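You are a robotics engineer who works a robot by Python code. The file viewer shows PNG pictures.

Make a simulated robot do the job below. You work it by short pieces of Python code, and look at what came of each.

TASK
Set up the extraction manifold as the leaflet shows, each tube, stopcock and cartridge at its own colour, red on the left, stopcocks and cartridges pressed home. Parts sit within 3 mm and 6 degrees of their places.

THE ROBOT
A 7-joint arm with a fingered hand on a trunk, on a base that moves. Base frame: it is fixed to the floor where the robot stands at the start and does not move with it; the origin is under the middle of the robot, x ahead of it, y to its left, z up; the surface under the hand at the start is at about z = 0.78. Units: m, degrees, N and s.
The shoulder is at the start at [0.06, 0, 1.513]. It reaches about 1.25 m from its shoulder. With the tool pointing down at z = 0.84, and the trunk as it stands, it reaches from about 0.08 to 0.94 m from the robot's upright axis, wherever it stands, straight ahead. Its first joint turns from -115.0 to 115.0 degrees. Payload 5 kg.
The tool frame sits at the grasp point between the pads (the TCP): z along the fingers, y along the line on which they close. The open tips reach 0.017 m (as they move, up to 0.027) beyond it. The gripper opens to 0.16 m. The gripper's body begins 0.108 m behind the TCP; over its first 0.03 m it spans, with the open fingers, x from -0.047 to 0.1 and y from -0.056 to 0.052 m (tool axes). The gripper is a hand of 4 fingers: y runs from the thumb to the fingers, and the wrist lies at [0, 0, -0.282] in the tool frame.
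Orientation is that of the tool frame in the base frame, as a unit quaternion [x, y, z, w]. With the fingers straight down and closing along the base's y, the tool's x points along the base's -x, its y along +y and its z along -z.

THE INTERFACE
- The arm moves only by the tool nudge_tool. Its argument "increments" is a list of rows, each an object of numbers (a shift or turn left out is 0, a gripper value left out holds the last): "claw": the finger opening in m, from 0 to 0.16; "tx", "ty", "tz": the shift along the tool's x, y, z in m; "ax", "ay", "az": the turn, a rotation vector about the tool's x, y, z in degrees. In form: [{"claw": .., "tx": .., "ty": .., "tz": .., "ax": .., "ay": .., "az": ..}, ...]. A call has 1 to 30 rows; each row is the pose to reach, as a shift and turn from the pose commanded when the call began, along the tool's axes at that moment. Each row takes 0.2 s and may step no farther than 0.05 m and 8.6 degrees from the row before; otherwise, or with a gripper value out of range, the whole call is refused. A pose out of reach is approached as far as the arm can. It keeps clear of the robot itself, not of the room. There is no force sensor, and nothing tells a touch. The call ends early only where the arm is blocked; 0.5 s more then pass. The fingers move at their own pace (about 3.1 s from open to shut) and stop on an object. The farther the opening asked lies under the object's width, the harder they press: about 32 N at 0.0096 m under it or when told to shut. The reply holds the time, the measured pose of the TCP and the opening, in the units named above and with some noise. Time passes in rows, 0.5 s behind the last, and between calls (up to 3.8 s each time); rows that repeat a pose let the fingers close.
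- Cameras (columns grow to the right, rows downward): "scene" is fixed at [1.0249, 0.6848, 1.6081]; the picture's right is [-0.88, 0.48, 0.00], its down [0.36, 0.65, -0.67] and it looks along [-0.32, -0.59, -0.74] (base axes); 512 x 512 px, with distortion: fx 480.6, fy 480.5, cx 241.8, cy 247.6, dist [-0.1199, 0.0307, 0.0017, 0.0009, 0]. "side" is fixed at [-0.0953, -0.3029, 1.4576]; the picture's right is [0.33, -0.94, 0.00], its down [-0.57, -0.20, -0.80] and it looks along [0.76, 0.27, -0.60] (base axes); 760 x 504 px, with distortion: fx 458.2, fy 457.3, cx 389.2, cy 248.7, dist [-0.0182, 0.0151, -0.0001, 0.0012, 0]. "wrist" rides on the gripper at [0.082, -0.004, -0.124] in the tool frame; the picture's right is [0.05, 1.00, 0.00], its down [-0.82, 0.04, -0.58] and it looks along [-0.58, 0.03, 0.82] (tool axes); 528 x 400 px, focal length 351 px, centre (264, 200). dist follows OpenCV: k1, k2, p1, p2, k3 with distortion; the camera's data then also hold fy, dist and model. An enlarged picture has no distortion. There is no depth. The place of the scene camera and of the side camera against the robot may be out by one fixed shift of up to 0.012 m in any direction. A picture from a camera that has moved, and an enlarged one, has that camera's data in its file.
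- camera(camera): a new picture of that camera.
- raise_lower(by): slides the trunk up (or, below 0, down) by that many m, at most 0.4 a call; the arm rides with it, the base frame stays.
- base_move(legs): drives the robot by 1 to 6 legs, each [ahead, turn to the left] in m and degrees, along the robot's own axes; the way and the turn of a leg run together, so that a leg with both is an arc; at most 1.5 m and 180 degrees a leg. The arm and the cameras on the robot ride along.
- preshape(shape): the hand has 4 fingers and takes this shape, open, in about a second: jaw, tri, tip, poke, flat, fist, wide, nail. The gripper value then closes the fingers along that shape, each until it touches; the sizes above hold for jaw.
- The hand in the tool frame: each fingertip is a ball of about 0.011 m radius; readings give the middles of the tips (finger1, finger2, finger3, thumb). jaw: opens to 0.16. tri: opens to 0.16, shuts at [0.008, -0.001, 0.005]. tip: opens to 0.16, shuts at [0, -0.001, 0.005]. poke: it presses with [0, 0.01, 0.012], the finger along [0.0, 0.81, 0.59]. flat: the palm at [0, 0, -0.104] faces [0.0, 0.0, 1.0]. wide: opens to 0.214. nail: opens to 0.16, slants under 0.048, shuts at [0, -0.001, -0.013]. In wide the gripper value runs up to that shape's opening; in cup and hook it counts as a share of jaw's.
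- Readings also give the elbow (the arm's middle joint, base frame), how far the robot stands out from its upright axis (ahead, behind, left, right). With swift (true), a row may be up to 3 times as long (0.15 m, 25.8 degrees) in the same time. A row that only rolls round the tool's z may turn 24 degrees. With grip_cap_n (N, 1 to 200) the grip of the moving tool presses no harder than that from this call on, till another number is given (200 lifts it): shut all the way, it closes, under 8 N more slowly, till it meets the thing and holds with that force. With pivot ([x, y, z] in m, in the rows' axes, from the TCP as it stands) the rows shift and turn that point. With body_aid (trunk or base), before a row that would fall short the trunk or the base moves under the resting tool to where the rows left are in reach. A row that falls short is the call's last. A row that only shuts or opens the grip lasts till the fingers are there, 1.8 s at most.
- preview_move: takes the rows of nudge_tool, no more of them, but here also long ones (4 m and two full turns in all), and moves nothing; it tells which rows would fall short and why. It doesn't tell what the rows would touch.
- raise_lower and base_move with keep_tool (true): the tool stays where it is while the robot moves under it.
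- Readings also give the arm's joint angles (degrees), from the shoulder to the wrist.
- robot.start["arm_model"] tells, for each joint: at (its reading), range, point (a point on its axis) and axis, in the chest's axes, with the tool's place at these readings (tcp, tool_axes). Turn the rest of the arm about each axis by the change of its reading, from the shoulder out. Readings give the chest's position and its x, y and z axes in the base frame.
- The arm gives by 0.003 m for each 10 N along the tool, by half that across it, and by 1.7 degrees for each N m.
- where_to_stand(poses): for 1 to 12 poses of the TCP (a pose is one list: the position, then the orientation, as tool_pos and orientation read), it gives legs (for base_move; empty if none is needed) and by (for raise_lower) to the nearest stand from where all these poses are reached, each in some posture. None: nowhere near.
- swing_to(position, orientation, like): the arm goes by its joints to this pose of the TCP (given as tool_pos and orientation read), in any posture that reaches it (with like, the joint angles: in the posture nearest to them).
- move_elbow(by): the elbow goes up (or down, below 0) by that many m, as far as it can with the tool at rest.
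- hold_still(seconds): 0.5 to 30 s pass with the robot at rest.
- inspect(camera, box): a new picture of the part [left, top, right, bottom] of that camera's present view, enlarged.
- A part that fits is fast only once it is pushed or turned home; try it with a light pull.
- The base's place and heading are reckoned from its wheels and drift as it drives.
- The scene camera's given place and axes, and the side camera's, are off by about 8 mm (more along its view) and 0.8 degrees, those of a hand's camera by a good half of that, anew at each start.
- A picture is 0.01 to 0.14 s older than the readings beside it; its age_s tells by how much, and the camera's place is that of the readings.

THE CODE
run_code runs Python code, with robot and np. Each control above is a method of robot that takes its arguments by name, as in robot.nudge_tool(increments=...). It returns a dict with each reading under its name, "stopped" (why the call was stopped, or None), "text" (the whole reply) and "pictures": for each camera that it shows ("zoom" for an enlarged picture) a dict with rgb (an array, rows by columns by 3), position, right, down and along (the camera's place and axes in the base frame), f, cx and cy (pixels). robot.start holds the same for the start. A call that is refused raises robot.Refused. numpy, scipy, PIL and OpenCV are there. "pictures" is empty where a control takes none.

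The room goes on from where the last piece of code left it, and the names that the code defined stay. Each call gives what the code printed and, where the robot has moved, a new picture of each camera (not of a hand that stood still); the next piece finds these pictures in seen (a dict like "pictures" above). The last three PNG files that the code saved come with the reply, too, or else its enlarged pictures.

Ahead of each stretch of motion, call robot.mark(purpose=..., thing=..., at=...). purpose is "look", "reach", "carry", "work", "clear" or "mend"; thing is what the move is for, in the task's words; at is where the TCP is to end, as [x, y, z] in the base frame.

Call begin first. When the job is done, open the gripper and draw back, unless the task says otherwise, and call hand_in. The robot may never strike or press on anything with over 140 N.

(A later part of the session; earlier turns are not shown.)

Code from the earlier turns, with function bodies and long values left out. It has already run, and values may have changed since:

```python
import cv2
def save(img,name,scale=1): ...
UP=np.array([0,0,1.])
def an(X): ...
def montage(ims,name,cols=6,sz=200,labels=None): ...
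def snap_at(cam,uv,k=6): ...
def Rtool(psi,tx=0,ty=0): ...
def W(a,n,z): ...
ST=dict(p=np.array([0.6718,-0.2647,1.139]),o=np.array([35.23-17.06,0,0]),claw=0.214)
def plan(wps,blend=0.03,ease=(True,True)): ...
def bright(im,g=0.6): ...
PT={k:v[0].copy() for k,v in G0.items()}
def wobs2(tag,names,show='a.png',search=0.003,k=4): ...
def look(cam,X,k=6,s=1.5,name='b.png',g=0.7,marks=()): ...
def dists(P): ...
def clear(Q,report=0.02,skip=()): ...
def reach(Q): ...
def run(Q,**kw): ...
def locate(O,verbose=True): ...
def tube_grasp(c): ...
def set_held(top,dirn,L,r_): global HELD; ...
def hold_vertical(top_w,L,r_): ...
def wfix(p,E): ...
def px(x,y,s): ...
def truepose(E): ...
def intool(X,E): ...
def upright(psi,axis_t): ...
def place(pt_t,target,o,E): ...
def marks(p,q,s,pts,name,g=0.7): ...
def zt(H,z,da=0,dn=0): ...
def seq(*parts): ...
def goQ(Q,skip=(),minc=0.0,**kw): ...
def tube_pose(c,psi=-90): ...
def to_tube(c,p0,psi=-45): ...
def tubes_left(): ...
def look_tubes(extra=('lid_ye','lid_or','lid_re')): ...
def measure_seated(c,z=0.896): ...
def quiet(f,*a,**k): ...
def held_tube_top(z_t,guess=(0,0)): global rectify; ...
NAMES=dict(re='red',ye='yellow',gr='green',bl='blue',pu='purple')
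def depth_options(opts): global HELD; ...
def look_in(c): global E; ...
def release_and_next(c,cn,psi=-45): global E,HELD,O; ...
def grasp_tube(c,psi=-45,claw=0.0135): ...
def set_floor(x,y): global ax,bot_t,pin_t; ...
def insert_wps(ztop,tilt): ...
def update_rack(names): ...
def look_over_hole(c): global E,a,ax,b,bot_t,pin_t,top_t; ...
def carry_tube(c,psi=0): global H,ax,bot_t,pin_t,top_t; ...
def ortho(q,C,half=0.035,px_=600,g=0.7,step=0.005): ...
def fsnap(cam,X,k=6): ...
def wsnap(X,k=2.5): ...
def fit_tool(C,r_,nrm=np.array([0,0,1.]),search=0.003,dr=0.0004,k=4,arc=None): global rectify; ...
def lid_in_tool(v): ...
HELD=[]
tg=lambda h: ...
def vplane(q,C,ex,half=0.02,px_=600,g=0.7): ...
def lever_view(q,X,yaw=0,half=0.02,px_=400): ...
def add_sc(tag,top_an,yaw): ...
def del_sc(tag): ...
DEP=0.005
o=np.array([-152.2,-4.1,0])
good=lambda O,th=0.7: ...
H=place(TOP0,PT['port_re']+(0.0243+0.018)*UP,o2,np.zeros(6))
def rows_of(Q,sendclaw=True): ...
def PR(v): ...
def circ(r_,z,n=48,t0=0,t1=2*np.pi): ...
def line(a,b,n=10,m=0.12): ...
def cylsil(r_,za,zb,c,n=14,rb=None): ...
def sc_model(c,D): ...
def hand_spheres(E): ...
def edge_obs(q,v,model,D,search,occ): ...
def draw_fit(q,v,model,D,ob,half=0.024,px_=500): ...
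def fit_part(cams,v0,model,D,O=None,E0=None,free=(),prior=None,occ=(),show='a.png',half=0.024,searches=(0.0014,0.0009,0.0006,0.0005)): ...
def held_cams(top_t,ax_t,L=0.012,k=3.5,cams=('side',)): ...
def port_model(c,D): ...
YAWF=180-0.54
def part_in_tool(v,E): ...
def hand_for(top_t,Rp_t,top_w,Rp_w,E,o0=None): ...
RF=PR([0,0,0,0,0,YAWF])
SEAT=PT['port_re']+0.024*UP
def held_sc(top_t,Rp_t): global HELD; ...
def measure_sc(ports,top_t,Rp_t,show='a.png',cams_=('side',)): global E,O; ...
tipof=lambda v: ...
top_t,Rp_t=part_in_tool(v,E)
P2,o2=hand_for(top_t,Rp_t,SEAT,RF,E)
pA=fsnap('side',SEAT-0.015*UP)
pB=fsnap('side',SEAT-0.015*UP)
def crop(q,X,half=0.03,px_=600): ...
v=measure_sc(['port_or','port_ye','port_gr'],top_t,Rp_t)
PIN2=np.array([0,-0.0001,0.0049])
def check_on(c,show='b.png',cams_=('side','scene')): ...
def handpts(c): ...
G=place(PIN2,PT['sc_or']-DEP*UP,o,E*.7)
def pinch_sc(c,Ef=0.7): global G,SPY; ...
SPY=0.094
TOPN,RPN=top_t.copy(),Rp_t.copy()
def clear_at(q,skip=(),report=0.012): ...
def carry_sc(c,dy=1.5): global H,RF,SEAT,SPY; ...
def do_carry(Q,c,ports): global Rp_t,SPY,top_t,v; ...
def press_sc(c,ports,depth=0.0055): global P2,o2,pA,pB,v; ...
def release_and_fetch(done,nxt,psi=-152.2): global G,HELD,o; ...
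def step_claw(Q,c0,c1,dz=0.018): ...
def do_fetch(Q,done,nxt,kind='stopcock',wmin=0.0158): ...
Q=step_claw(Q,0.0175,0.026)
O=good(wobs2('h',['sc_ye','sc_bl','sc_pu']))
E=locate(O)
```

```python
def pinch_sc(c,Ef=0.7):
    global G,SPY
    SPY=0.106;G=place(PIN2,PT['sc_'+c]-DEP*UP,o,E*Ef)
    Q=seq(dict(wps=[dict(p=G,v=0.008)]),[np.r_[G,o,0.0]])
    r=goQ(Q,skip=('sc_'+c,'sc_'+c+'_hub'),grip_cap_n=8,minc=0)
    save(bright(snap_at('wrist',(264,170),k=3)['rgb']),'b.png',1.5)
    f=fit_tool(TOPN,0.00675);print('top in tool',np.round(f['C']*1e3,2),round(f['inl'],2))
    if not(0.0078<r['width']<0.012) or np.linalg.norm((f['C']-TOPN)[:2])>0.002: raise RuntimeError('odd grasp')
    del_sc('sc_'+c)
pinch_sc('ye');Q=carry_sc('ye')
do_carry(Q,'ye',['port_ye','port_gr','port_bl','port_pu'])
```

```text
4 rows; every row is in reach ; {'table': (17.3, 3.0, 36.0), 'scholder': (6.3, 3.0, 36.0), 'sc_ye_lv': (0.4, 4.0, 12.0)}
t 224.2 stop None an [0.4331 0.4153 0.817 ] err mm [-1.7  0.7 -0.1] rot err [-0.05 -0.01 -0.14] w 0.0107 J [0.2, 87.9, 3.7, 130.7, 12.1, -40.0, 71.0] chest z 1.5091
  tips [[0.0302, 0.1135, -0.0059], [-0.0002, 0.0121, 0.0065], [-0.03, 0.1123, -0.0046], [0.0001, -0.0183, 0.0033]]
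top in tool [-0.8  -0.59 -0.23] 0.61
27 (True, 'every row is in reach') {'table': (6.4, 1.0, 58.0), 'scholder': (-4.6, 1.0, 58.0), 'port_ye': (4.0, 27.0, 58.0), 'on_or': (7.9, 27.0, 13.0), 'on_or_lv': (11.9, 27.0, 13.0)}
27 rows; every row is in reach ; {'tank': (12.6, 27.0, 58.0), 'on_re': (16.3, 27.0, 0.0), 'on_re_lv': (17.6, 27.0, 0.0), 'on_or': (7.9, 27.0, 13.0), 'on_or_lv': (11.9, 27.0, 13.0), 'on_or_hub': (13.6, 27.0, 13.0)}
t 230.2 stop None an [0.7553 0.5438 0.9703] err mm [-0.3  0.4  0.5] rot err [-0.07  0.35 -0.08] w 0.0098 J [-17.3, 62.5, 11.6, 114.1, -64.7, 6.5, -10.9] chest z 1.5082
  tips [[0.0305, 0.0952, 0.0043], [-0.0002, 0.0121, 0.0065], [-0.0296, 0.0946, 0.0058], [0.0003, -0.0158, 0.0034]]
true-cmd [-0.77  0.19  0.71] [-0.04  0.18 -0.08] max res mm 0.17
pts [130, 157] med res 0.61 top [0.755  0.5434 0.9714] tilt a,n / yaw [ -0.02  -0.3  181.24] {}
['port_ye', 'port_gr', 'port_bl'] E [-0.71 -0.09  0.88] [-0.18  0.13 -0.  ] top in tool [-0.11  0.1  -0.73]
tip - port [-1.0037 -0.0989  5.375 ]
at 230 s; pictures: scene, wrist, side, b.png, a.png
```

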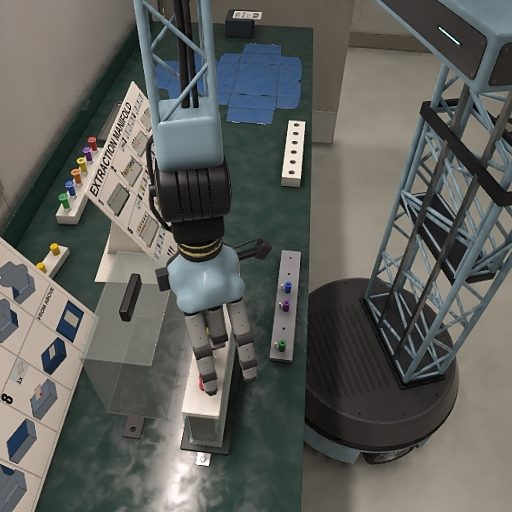

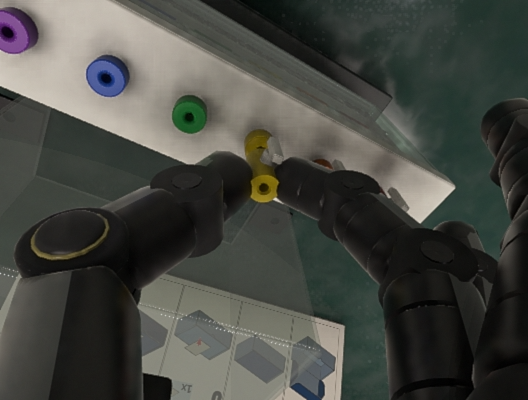

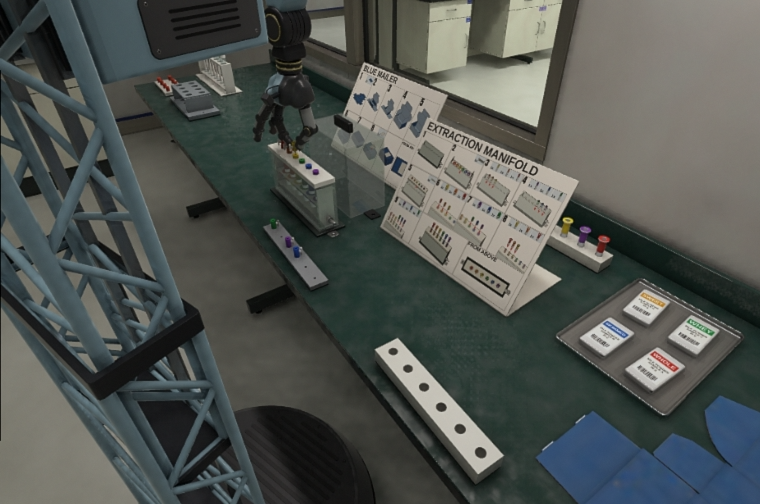

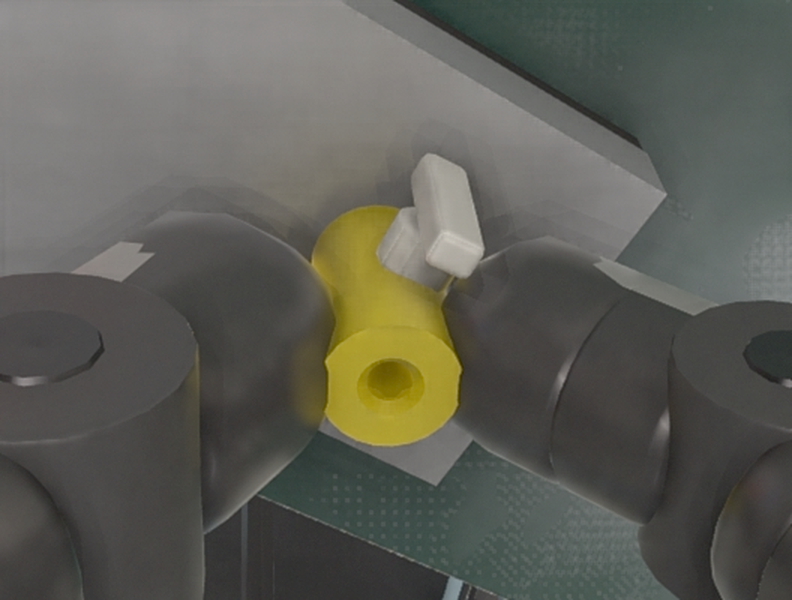

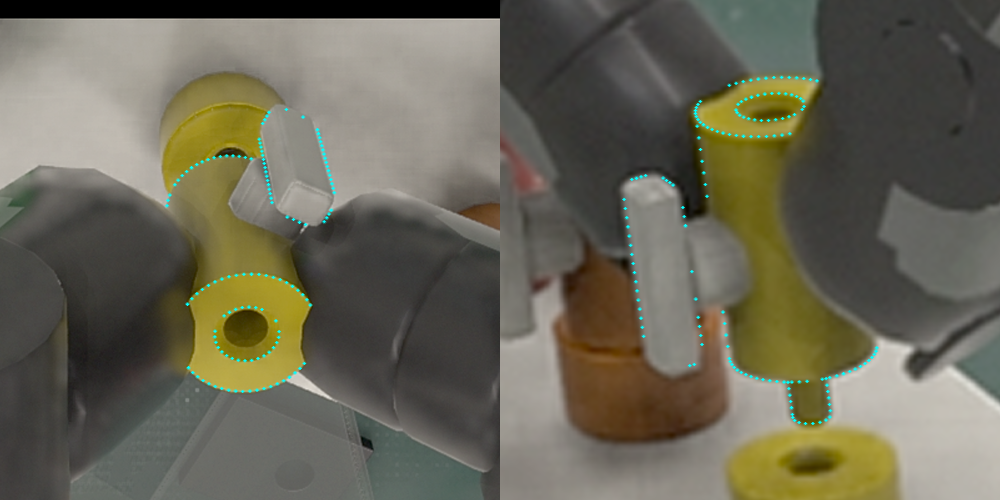

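```python
press_sc('ye',['port_gr','port_bl','port_pu'])
```

```text
move [  0.65   0.06 -11.09] [25.85 -4.6   0.02]
{'port_gr': (10.9, 36), 'on_re': (5.8, 2), 'on_re_lv': (7.9, 1), 'on_re_hub': (9.9, 1), 'on_or': (1.6, 14), 'on_or_lv': (2.8, 15), 'on_or_hub': (4.9, 14)}
t 231.6 stop None an [0.7571 0.5442 0.9583] err mm [0.9 0.7 5.1] rot err [ 0.   -0.01  0.19] w 0.0103 J [-18.6, 63.8, 10.2, 113.1, -64.7, 5.2, -10.3] chest z 1.5079
  tips [[0.0305, 0.0952, 0.0043], [0.001, 0.0134, 0.005], [-0.0296, 0.0946, 0.0058], [0.0003, -0.0158, 0.0034]]
true-cmd [-0.26  0.56  4.09] [-0.01  0.01  0.15] max res mm 0.16
t 232.2 stop None an [0.7553 0.5433 0.9593] err mm [-1.  -0.2 -0.7] rot err [ 0.   -0.01  0.19] w 0.0099 J [-18.4, 63.6, 10.4, 113.3, -64.7, 5.3, -10.5] chest z 1.5067
  tips [[0.0305, 0.0952, 0.0043], [0.0001, 0.013, 0.0058], [-0.0296, 0.0946, 0.0058], [0.0003, -0.0158, 0.0034]]
true-cmd [-0.43  0.19 -0.56] [ 0.01 -0.02  0.21] max res mm 0.08
pts [123, 122] med res 0.67 top [0.7556 0.5432 0.9601] tilt a,n / yaw [  1.22  -3.13 178.57] {}
['port_gr', 'port_bl'] E [-0.49  0.34 -1.67] [-0.04 -0.11  0.41] top in tool [ 0.64  0.24 -1.76]
top - seat [-0.2591 -0.3146  0.4697]
at 232 s; pictures: scene, wrist, side, b.png, a.png
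```

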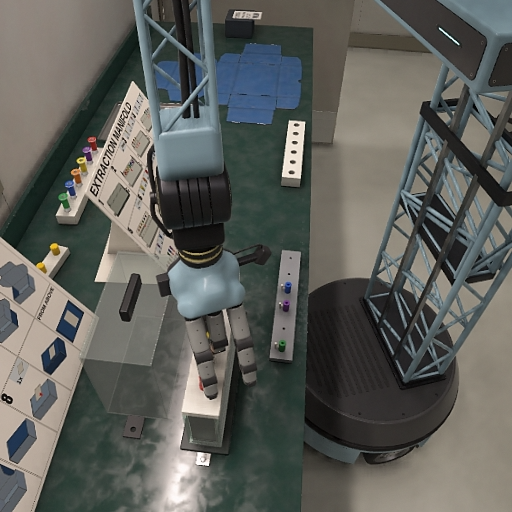

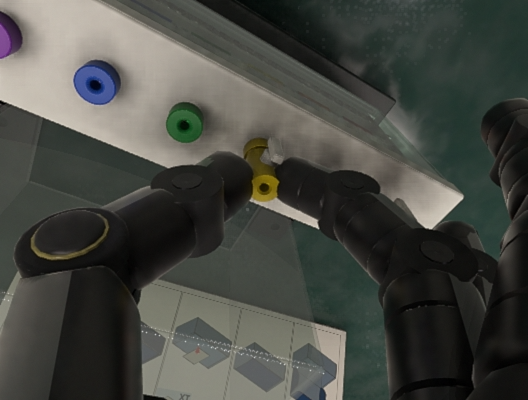

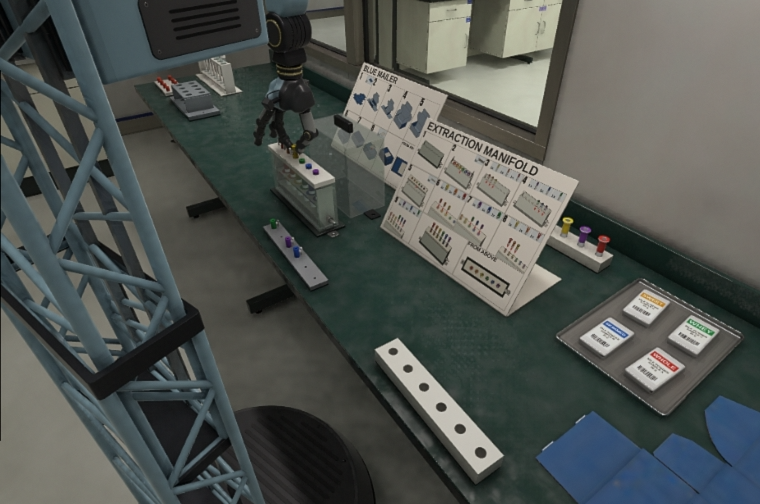

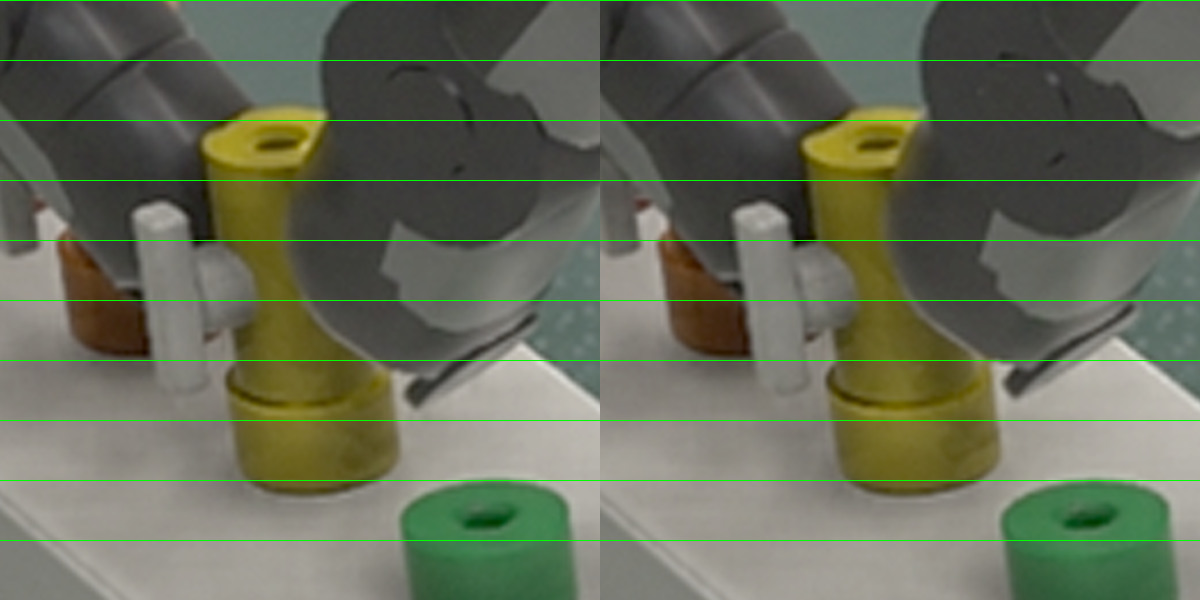

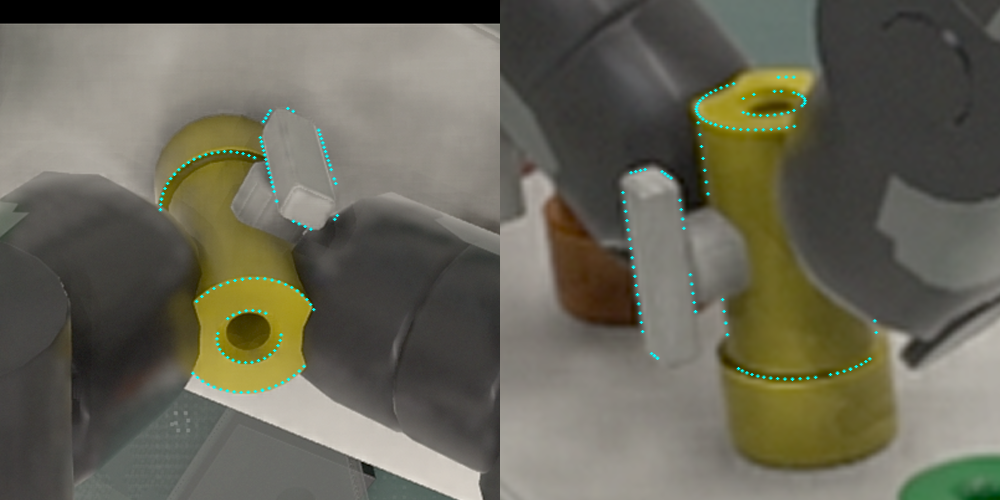

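```python
H0=HELD;HELD=[];add_sc('on_ye',an(PT['port_ye'])+[0,0,0.024],YAWF+1.5)
for psi in(-152.2,-155,-157,-160):
    oo=np.array([psi,-4.1,0]);Gg=place(PIN2,PT['sc_gr']-DEP*UP,oo,np.zeros(6));SPY=0.106
    print(psi,clear_at(np.r_[Gg,oo,0.026],('sc_gr','sc_gr_hub','scholder')),clear_at(np.r_[Gg,oo,0.0],('sc_gr','sc_gr_hub','scholder')))
HELD=H0
Q=step_claw(release_and_fetch('ye','gr',psi=-156.5),0.0175,0.026)
```

```text
-152.2 {'tank': (2.7, 26), 'sc_gr_lv': (6.4, 12)} {'tank': (4.2, 24), 'sc_gr_lv': (0.7, 12), 'sc_pu_lv': (7.8, 0)}
-155 {'tank': (8.0, 27), 'sc_gr_lv': (7.0, 12)} {'tank': (8.8, 24), 'sc_pu': (8.5, 1), 'sc_gr_lv': (1.3, 12), 'sc_pu_lv': (5.6, 0), 'sc_pu_hub': (10.1, 0)}
-157 {'tank': (9.3, 52), 'sc_gr_lv': (7.4, 12)} {'tank': (9.3, 52), 'sc_pu': (5.9, 0), 'sc_gr_lv': (1.7, 12), 'sc_pu_lv': (4.8, 0), 'sc_pu_hub': (8.7, 0)}
-160 {'tank': (8.1, 52), 'sc_gr_lv': (8.1, 12)} {'tank': (8.1, 52), 'sc_pu': (2.6, 0), 'sc_gr_lv': (2.3, 12), 'sc_pu_lv': (4.7, 0), 'sc_pu_hub': (7.6, 0)}
29 (True, 'every row is in reach') {'tank': (0.6, 24.0, 24.0), 'sc_gr': (7.0, 28.0, 12.0), 'sc_gr_lv': (10.7, 28.0, 12.0), 'on_or': (2.5, 1.0, 14.0), 'on_or_lv': (4.1, 1.0, 14.0), 'on_or_hub': (6.1, 1.0, 13.0), 'on_ye': (1.2, 1.0, 36.0), 'on_ye_lv': (4.9, 1.0, 12.0), 'on_ye_hub': (4.1, 1.0, 12.0)}
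at 232 s; pictures: scene, wrist, side
```

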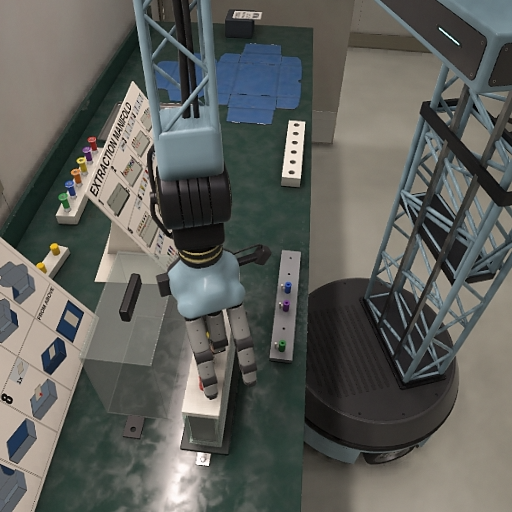

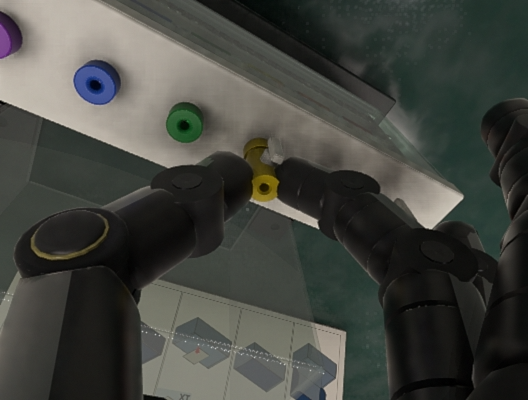

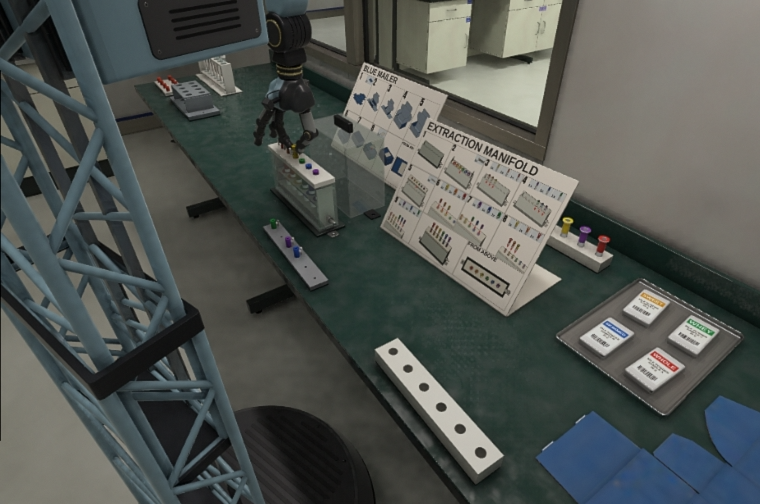

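```python
def release_and_fetch(done,nxt,psi=-152.2):
    global HELD,G,o
    HELD=[];add_sc('on_'+done,an(PT['port_'+done])+[0,0,0.024],YAWF+1.5);P0=ST['p'].copy();o0=ST['o'].copy()
    o=np.array([psi,-4.1,0]);G=place(PIN2,PT['sc_'+nxt]-DEP*UP,o,np.zeros(6));g=an(G);p0=an(P0)
    m1=W(p0[0]*0.55+max(g[0],0.54)*0.45,0.468,0.995)
    if g[0]>0.65: m2=[dict(p=W(g[0]-0.006,g[1]-0.014,0.955),o=[psi+6,-4.1,0],b=0.04)]
    elif g[0]>0.56: m2=[dict(p=W(g[0],g[1],0.955),o=[psi+16,-4.1,0],b=0.05)]
    else: m2=[dict(p=W(g[0]+0.03,g[1]+0.01,0.93),o=[psi+25,-4.1,0],b=0.05)]
    Q=seq([np.r_[P0,o0,0.0175]],dict(wps=[dict(p=P0+0.010*UP,v=0.012,b=0.002),dict(p=P0+0.032*UP,v=0.018,b=0.012,claw=0.026),dict(p=m1,o=[-55,-4.1,0],b=0.05)]+m2+[dict(p=G+0.05*UP,o=o,b=0.01),dict(p=G+0.012*UP,v=0.012)]))
    Q=step_claw(Q,0.0175,0.026);s0=ST['claw'];ST['claw']=0.0175
    ok=reach(Q);c={k:tuple(map(float,x)) for k,x in clear(Q[1:],report=0.012).items()};ST['claw']=s0;print(len(Q),ok,c)
    if not ok[0] or any(x[0]<(0.5 if k.startswith('on_') and x[1]<=2 else 5) for k,x in c.items()): raise RuntimeError('path not clear')
    return Q
Q=release_and_fetch('ye','gr',psi=-155)
do_fetch(Q,'ye','gr')
O=good(wobs2('h',['sc_gr','sc_pu']));E=locate(O)
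check_on('ye');
```

```text
30 (True, 'every row is in reach') {'tank': (8.0, 27.0, 27.0), 'sc_gr': (7.0, 29.0, 12.0), 'sc_gr_lv': (10.5, 29.0, 12.0), 'sc_gr_hub': (12.0, 29.0, 12.0), 'on_or': (2.4, 1.0, 14.0), 'on_or_lv': (4.1, 1.0, 14.0), 'on_or_hub': (6.0, 1.0, 13.0), 'on_ye': (1.2, 1.0, 36.0), 'on_ye_lv': (4.9, 1.0, 12.0), 'on_ye_hub': (4.1, 1.0, 12.0)}
t 233.7 stop None an [0.7556 0.5437 0.9597] err mm [-0.6  0.2 -0.3] rot err [ 0.   -0.01  0.19] w 0.0162 J [-18.3, 63.5, 10.5, 113.4, -64.6, 5.5, -10.5] chest z 1.5069
  tips [[0.0299, 0.0997, 0.0021], [0.0, 0.0165, 0.0065], [-0.0301, 0.0983, 0.0028], [0.0001, -0.0208, 0.0034]]
t 239.9 stop None an [0.6745 0.4254 0.8295] err mm [ 0.   1.9 -0.1] rot err [-0.29 -0.02  0.25] w 0.0263 J [-31.3, 78.3, 5.4, 117.4, 33.8, -16.6, 82.9] chest z 1.5051
  tips [[0.0302, 0.125, -0.0141], [0.0004, 0.0235, 0.0068], [-0.0305, 0.1246, -0.0145], [0.0006, -0.0255, 0.0042]]
sc_gr [0.45 0.37 0.  ] 6.68 0.96
sc_pu [ 1.55 -3.1   0.  ] 6.26 0.26
true-cmd [ 0.27  0.68 -0.35] [-0.07 -0.04  0.2 ] max res mm 0.01
pts [168, 185] med res 0.48 top [0.7559 0.5436 0.9599] tilt a,n / yaw [  0.06   1.5  179.54] {}
ye top - seat [0.12 0.05 0.32] yaw err 0.1
at 240 s; pictures: scene, wrist, side, c.png, a.png, b.png
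```

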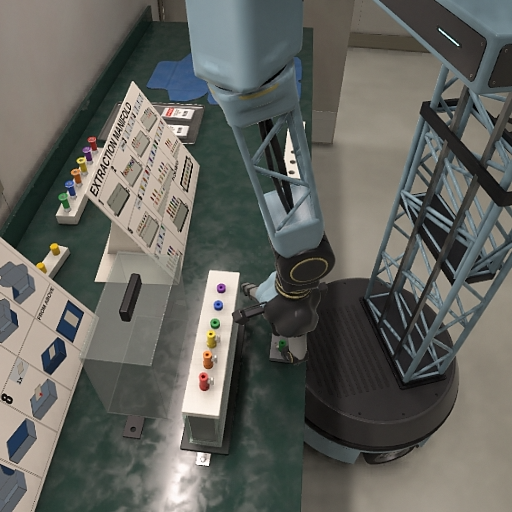

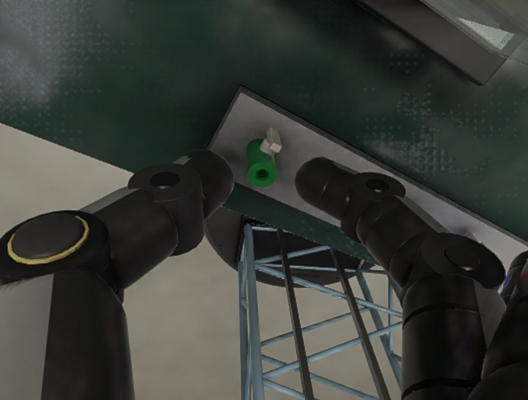

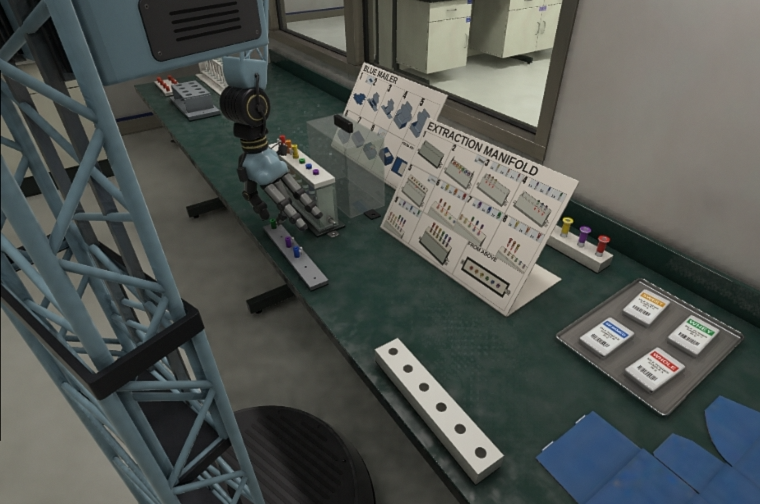

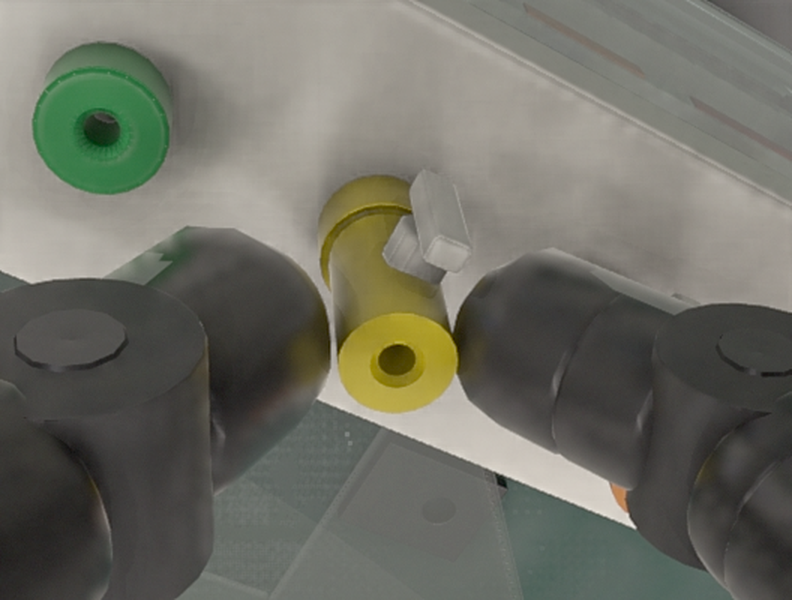

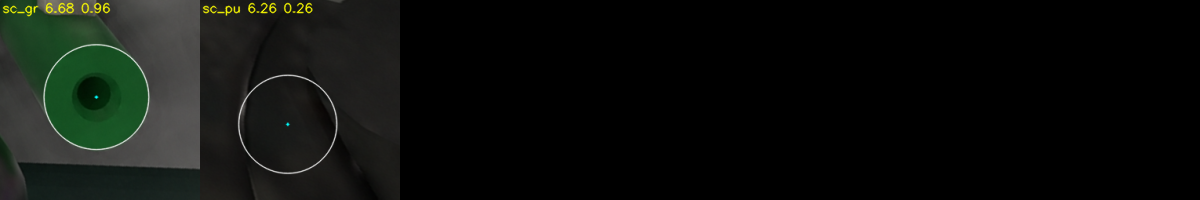

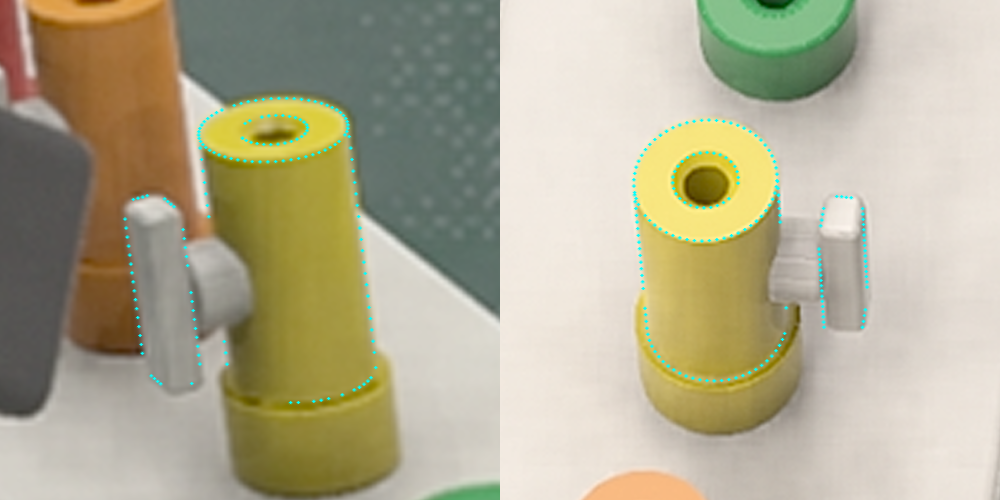

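```python
def carry_sc(c,dy=1.5):
    global SEAT,RF,H,SPY
    SEAT=PT['port_'+c]+0.024*UP;RF=PR([0,0,0,0,0,YAWF+dy]);held_sc(TOPN,RPN);SPY=0.102
    H,oh=hand_for(TOPN,RPN,SEAT+0.0100*UP,RF,np.r_[W(-0.0006,0,0),0,0,0],o0=[25,-4,0]);G0=ST['p'].copy();g=an(G0);h=an(H);psi=ST['o'][0]
    if g[0]>0.65: mid=[dict(p=G0+0.05*UP,v=0.03,b=0.02),dict(p=W(g[0]-0.004,g[1]-0.008,0.965),o=[psi+8,-4.1,0],b=0.04)]
    elif g[0]>0.56: mid=[dict(p=G0+0.06*UP,v=0.03,b=0.02),dict(p=W(g[0],g[1],0.965),o=[psi+20,-4.1,0],b=0.05)]
    else: mid=[dict(p=G0+0.05*UP,v=0.03,b=0.02,o=[psi+5,-4.1,0]),dict(p=W(g[0]+0.02,g[1]+0.012,0.955),o=[psi+35,-4.1,0],b=0.05)]
    wps=[dict(p=G0+0.014*UP,v=0.009,b=0.002)]+mid+[dict(p=W(max(g[0],0.56)*0.45+h[0]*0.55,0.47,0.998),o=[-55,-4.1,0],b=0.05),dict(p=H+0.026*UP,o=oh,b=0.012),dict(p=H,v=0.008)]
    return plan(wps)
pinch_sc('gr');Q=carry_sc('gr')
do_carry(Q,'gr',['port_gr','port_bl','port_pu'])
```

```text
4 rows; every row is in reach ; {'table': (18.0, 3.0, 36.0), 'scholder': (7.0, 3.0, 36.0), 'tank': (8.0, 1.0, 27.0), 'sc_pu': (8.3, 4.0, 0.0), 'sc_gr_lv': (1.7, 4.0, 12.0), 'sc_pu_lv': (5.7, 4.0, 0.0), 'sc_pu_hub': (10.1, 4.0, 0.0)}
t 242.4 stop None an [0.6737 0.4219 0.8184] err mm [-0.6 -1.2  0.6] rot err [-0.29 -0.02  0.25] w 0.0092 J [-31.0, 79.8, 5.6, 116.3, 33.6, -17.0, 82.8] chest z 1.5051
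  tips [[0.0302, 0.1099, -0.0036], [0.0001, 0.0137, 0.0058], [-0.0303, 0.1095, -0.0032], [0.0001, -0.0174, 0.004]]
top in tool [-0.1   0.29 -0.23] 0.53
29 rows; every row is in reach ; {'tank': (6.6, 5.0, 24.0), 'sc_pu': (4.9, 1.0, 0.0), 'sc_pu_lv': (2.1, 1.0, 0.0), 'sc_pu_hub': (6.7, 1.0, 0.0), 'on_re': (9.8, 29.0, 0.0), 'on_re_lv': (9.7, 29.0, 0.0), 'on_re_hub': (14.2, 29.0, 0.0), 'on_ye': (7.1, 29.0, 13.0), 'on_ye_lv': (11.1, 29.0, 13.0), 'on_ye_hub': (12.9, 29.0, 13.0)}
t 248.6 stop None an [0.7181 0.5428 0.9686] err mm [-0.1 -0.4 -0.9] rot err [-0.11 -0.16 -0.19] w 0.0086 J [-20.0, 61.3, 5.4, 117.6, -63.1, 0.6, -12.2] chest z 1.5055
  tips [[0.0298, 0.0938, 0.0032], [0.0001, 0.0137, 0.0058], [-0.0302, 0.0947, 0.0058], [0.0011, -0.016, 0.0031]]
true-cmd [-0.31 -0.21 -0.45] [-0.09 -0.05 -0.11] max res mm 0.18
pts [132, 152] med res 0.46 top [0.7182 0.5427 0.9696] tilt a,n / yaw [ -0.08  -0.13 181.96] {}
['port_gr', 'port_bl', 'port_pu'] E [-0.32 -0.09 -0.61] [-0.12 -0.01 -0.26] top in tool [ 0.17  0.56 -0.64]
tip - port [ 0.3731 -0.5294  3.4282]
at 249 s; pictures: scene, wrist, side, b.png, a.png
```

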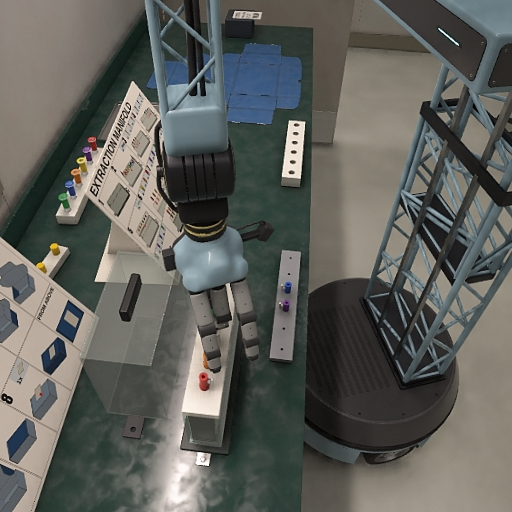

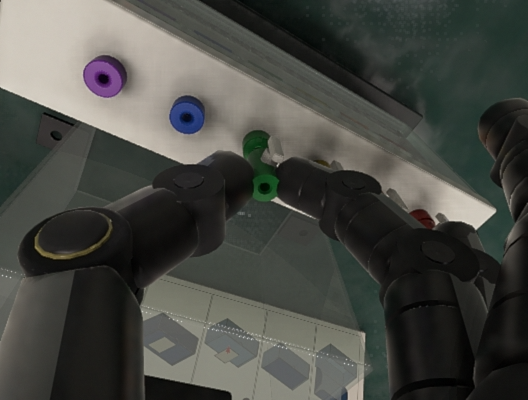

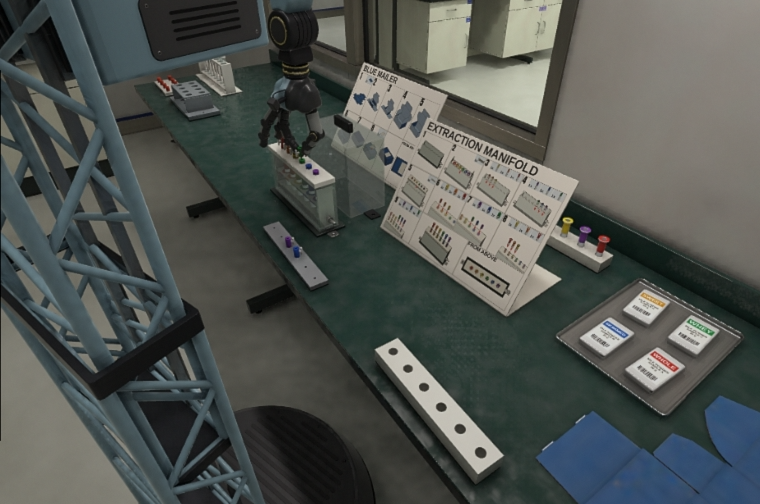

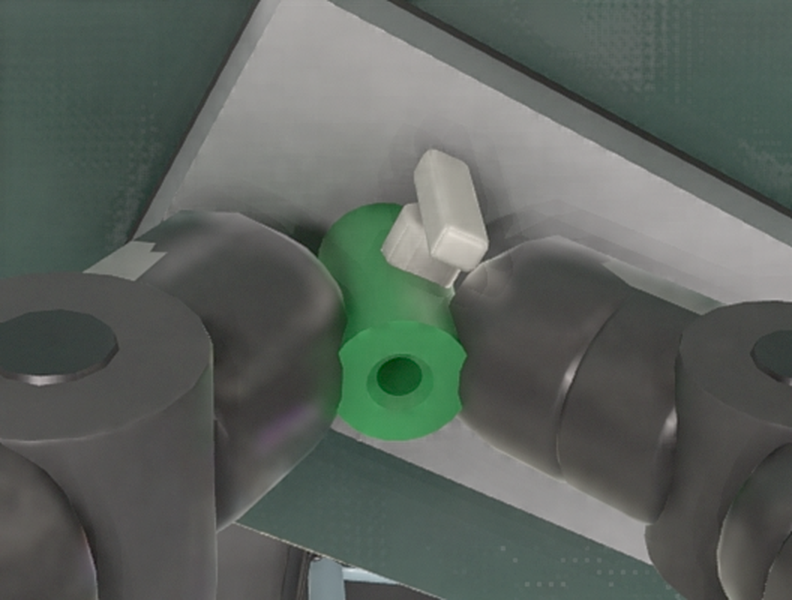

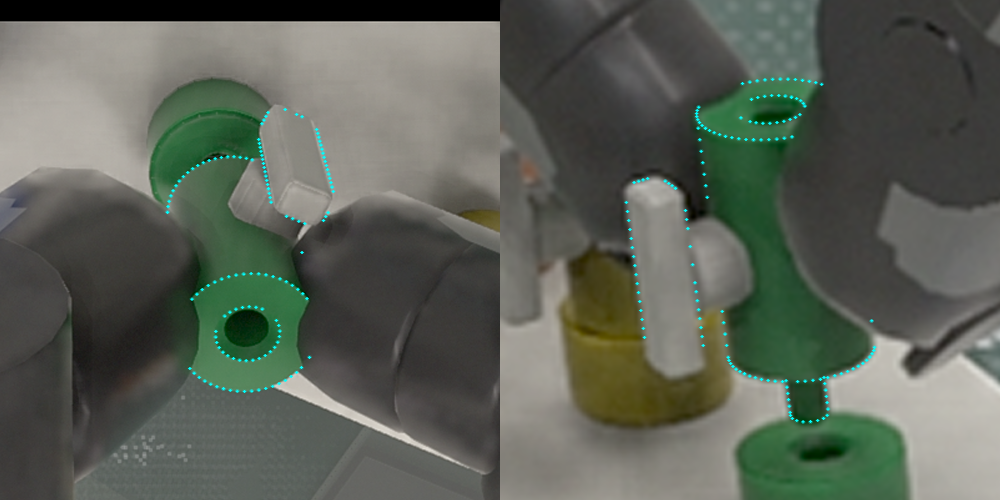

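```python
Pq,oq=hand_for(top_t,Rp_t,SEAT,RF,np.zeros(6));print(oq)
for SPY in(0.094,0.098,0.102,0.106,0.112):
    print(SPY,clear_at(np.r_[Pq-0.0012*UP,oq,0.0],('port_gr','tank','port_bl')))
SPY=0.094
look('scene',PT['port_or']+0.02*UP,name='b.png');
```

```text
[24.8587 -4.4003  0.156 ]
0.094 {'on_re': (3.8, 0), 'on_re_lv': (4.2, 0), 'on_re_hub': (5.4, 0), 'on_or': (4.4, 2), 'on_or_lv': (7.7, 1), 'on_or_hub': (9.1, 1), 'on_ye': (1.4, 15), 'on_ye_lv': (3.1, 15), 'on_ye_hub': (5.1, 14)}
0.098 {'on_re': (2.5, 0), 'on_re_lv': (1.5, 0), 'on_re_hub': (4.0, 0), 'on_or': (8.3, 2), 'on_or_lv': (11.3, 1), 'on_ye': (1.4, 15), 'on_ye_lv': (3.1, 15), 'on_ye_hub': (5.1, 14)}
0.102 {'on_re': (1.9, 0), 'on_re_lv': (-0.3, 0), 'on_re_hub': (3.5, 0), 'on_ye': (1.4, 15), 'on_ye_lv': (3.1, 15), 'on_ye_hub': (5.1, 14)}
0.106 {'on_re': (3.0, 0), 'on_re_lv': (0.8, 0), 'on_re_hub': (5.5, 0), 'on_ye': (1.4, 15), 'on_ye_lv': (3.1, 15), 'on_ye_hub': (5.1, 14)}
0.112 {'on_re': (6.7, 0), 'on_re_lv': (4.9, 0), 'on_re_hub': (9.9, 0), 'on_ye': (1.4, 15), 'on_ye_lv': (3.1, 15), 'on_ye_hub': (5.1, 14)}
at 249 s; pictures: b.png
```

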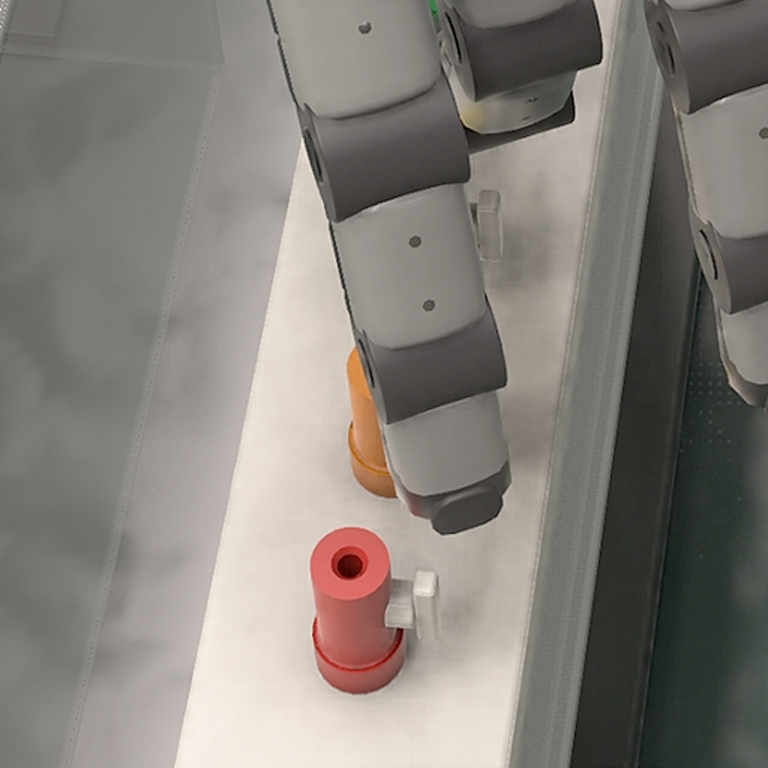

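```python
def press_sc(c,ports,depth=0.0055,lean=2.2):
    global P2,o2,v,pA,pB,SPY
    Eu=E.copy();Eu[:3]=0.5*(E[:3]+W(-0.0004,0,0));Eu[2]=0.0001;Eu[3:]*=0.5
    P2,o2=hand_for(top_t,Rp_t,SEAT,RF,Eu);print('move',np.round(an(P2-ST['p'])*1e3,2),np.round(o2,2))
    o3=o2-[0,lean,0];P3=P2+Rtool(*o2)@PIN2-Rtool(*o3)@PIN2+0.0013*UP
    SPY=0.094;c1=clear_at(np.r_[P2-0.001*UP,o2,0.0],('port_'+c,'tank'),0.006);SPY=0.102;c2=clear_at(np.r_[P3-0.001*UP,o3,0.0],('port_'+c,'tank'),0.006);SPY=0.094;print(c1,c2)
    if min([x[0] for x in list(c1.values())+list(c2.values())]+[9])<0.8: raise RuntimeError('tight')
    robot.mark(purpose='work',thing='press %s stopcock home'%NAMES[c],at=(P2-depth*UP).tolist())
    z0=(ST['p']-P2)[2];Q=np.array([np.r_[P2+d*UP,o2,0.0] for d in(min(0.0078,z0-0.001),0.005,0.002,-0.001,-0.0035,-depth)])
    run(Q);pA=fsnap('side',SEAT-0.015*UP)
    O=good(quiet(wobs2,'x',ports,show=None),0.55)
    if O: locate(O)
    robot.mark(purpose='work',thing='light pull on %s stopcock'%NAMES[c],at=P3.tolist())
    run(np.array([np.r_[(P2+P3)/2-0.0022*UP,(o2+o3)/2,0.0],np.r_[P3,o3,0.0]]));pB=fsnap('side',SEAT-0.015*UP)
    ims=[crop(q,SEAT-0.016*UP) for q in(pA,pB)]
    for im in ims:
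        for y in range(0,600,60): cv2.line(im,(0,y),(600,y),(0,255,0),1)
    montage(ims,'b.png',cols=2,sz=600)
    O=good(quiet(wobs2,'x',ports,show=None),0.55)
    if O: locate(O)
press_sc('gr',['port_bl','port_pu'])
look('scene',PT['port_or']+0.02*UP,name='c.png');
```

```text
move [ -0.41   0.52 -10.54] [24.99 -4.43  0.21]
{'on_re': (3.7, 0), 'on_re_lv': (3.9, 0), 'on_re_hub': (5.2, 0), 'on_or': (4.7, 2), 'on_ye': (1.2, 14), 'on_ye_lv': (3.0, 15), 'on_ye_hub': (4.9, 14)} {'on_re': (4.2, 0), 'on_re_lv': (3.9, 0), 'on_ye': (2.1, 14), 'on_ye_lv': (4.9, 14)}
t 250.1 stop None an [0.7174 0.5435 0.9584] err mm [-0.3 -0.2  4.9] rot err [-0.13 -0.14  0.02] w 0.009 J [-21.3, 62.6, 3.8, 116.8, -62.2, -0.9, -11.6] chest z 1.5064
  tips [[0.0298, 0.0938, 0.0032], [0.0001, 0.0137, 0.0058], [-0.0302, 0.0947, 0.0058], [-0.0003, -0.0155, 0.0029]]
true-cmd [-0.46  0.32  4.3 ] [-0.12 -0.09  0.06] max res mm 0.06
t 251.0 stop None an [0.7173 0.5432 0.9603] err mm [-0.3 -0.5  0. ] rot err [0.01 0.16 0.01] w 0.0088 J [-19.0, 62.4, 5.0, 117.3, -63.1, -2.3, -12.4] chest z 1.5056
  tips [[0.0298, 0.0938, 0.0032], [0.0001, 0.0137, 0.0058], [-0.0302, 0.0947, 0.0058], [-0.0002, -0.0157, 0.0032]]
true-cmd [-0.46  0.12 -0.23] [ 0.13 -0.12 -0.03] max res mm 0.07
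at 251 s; pictures: scene, wrist, side, b.png, c.png
```

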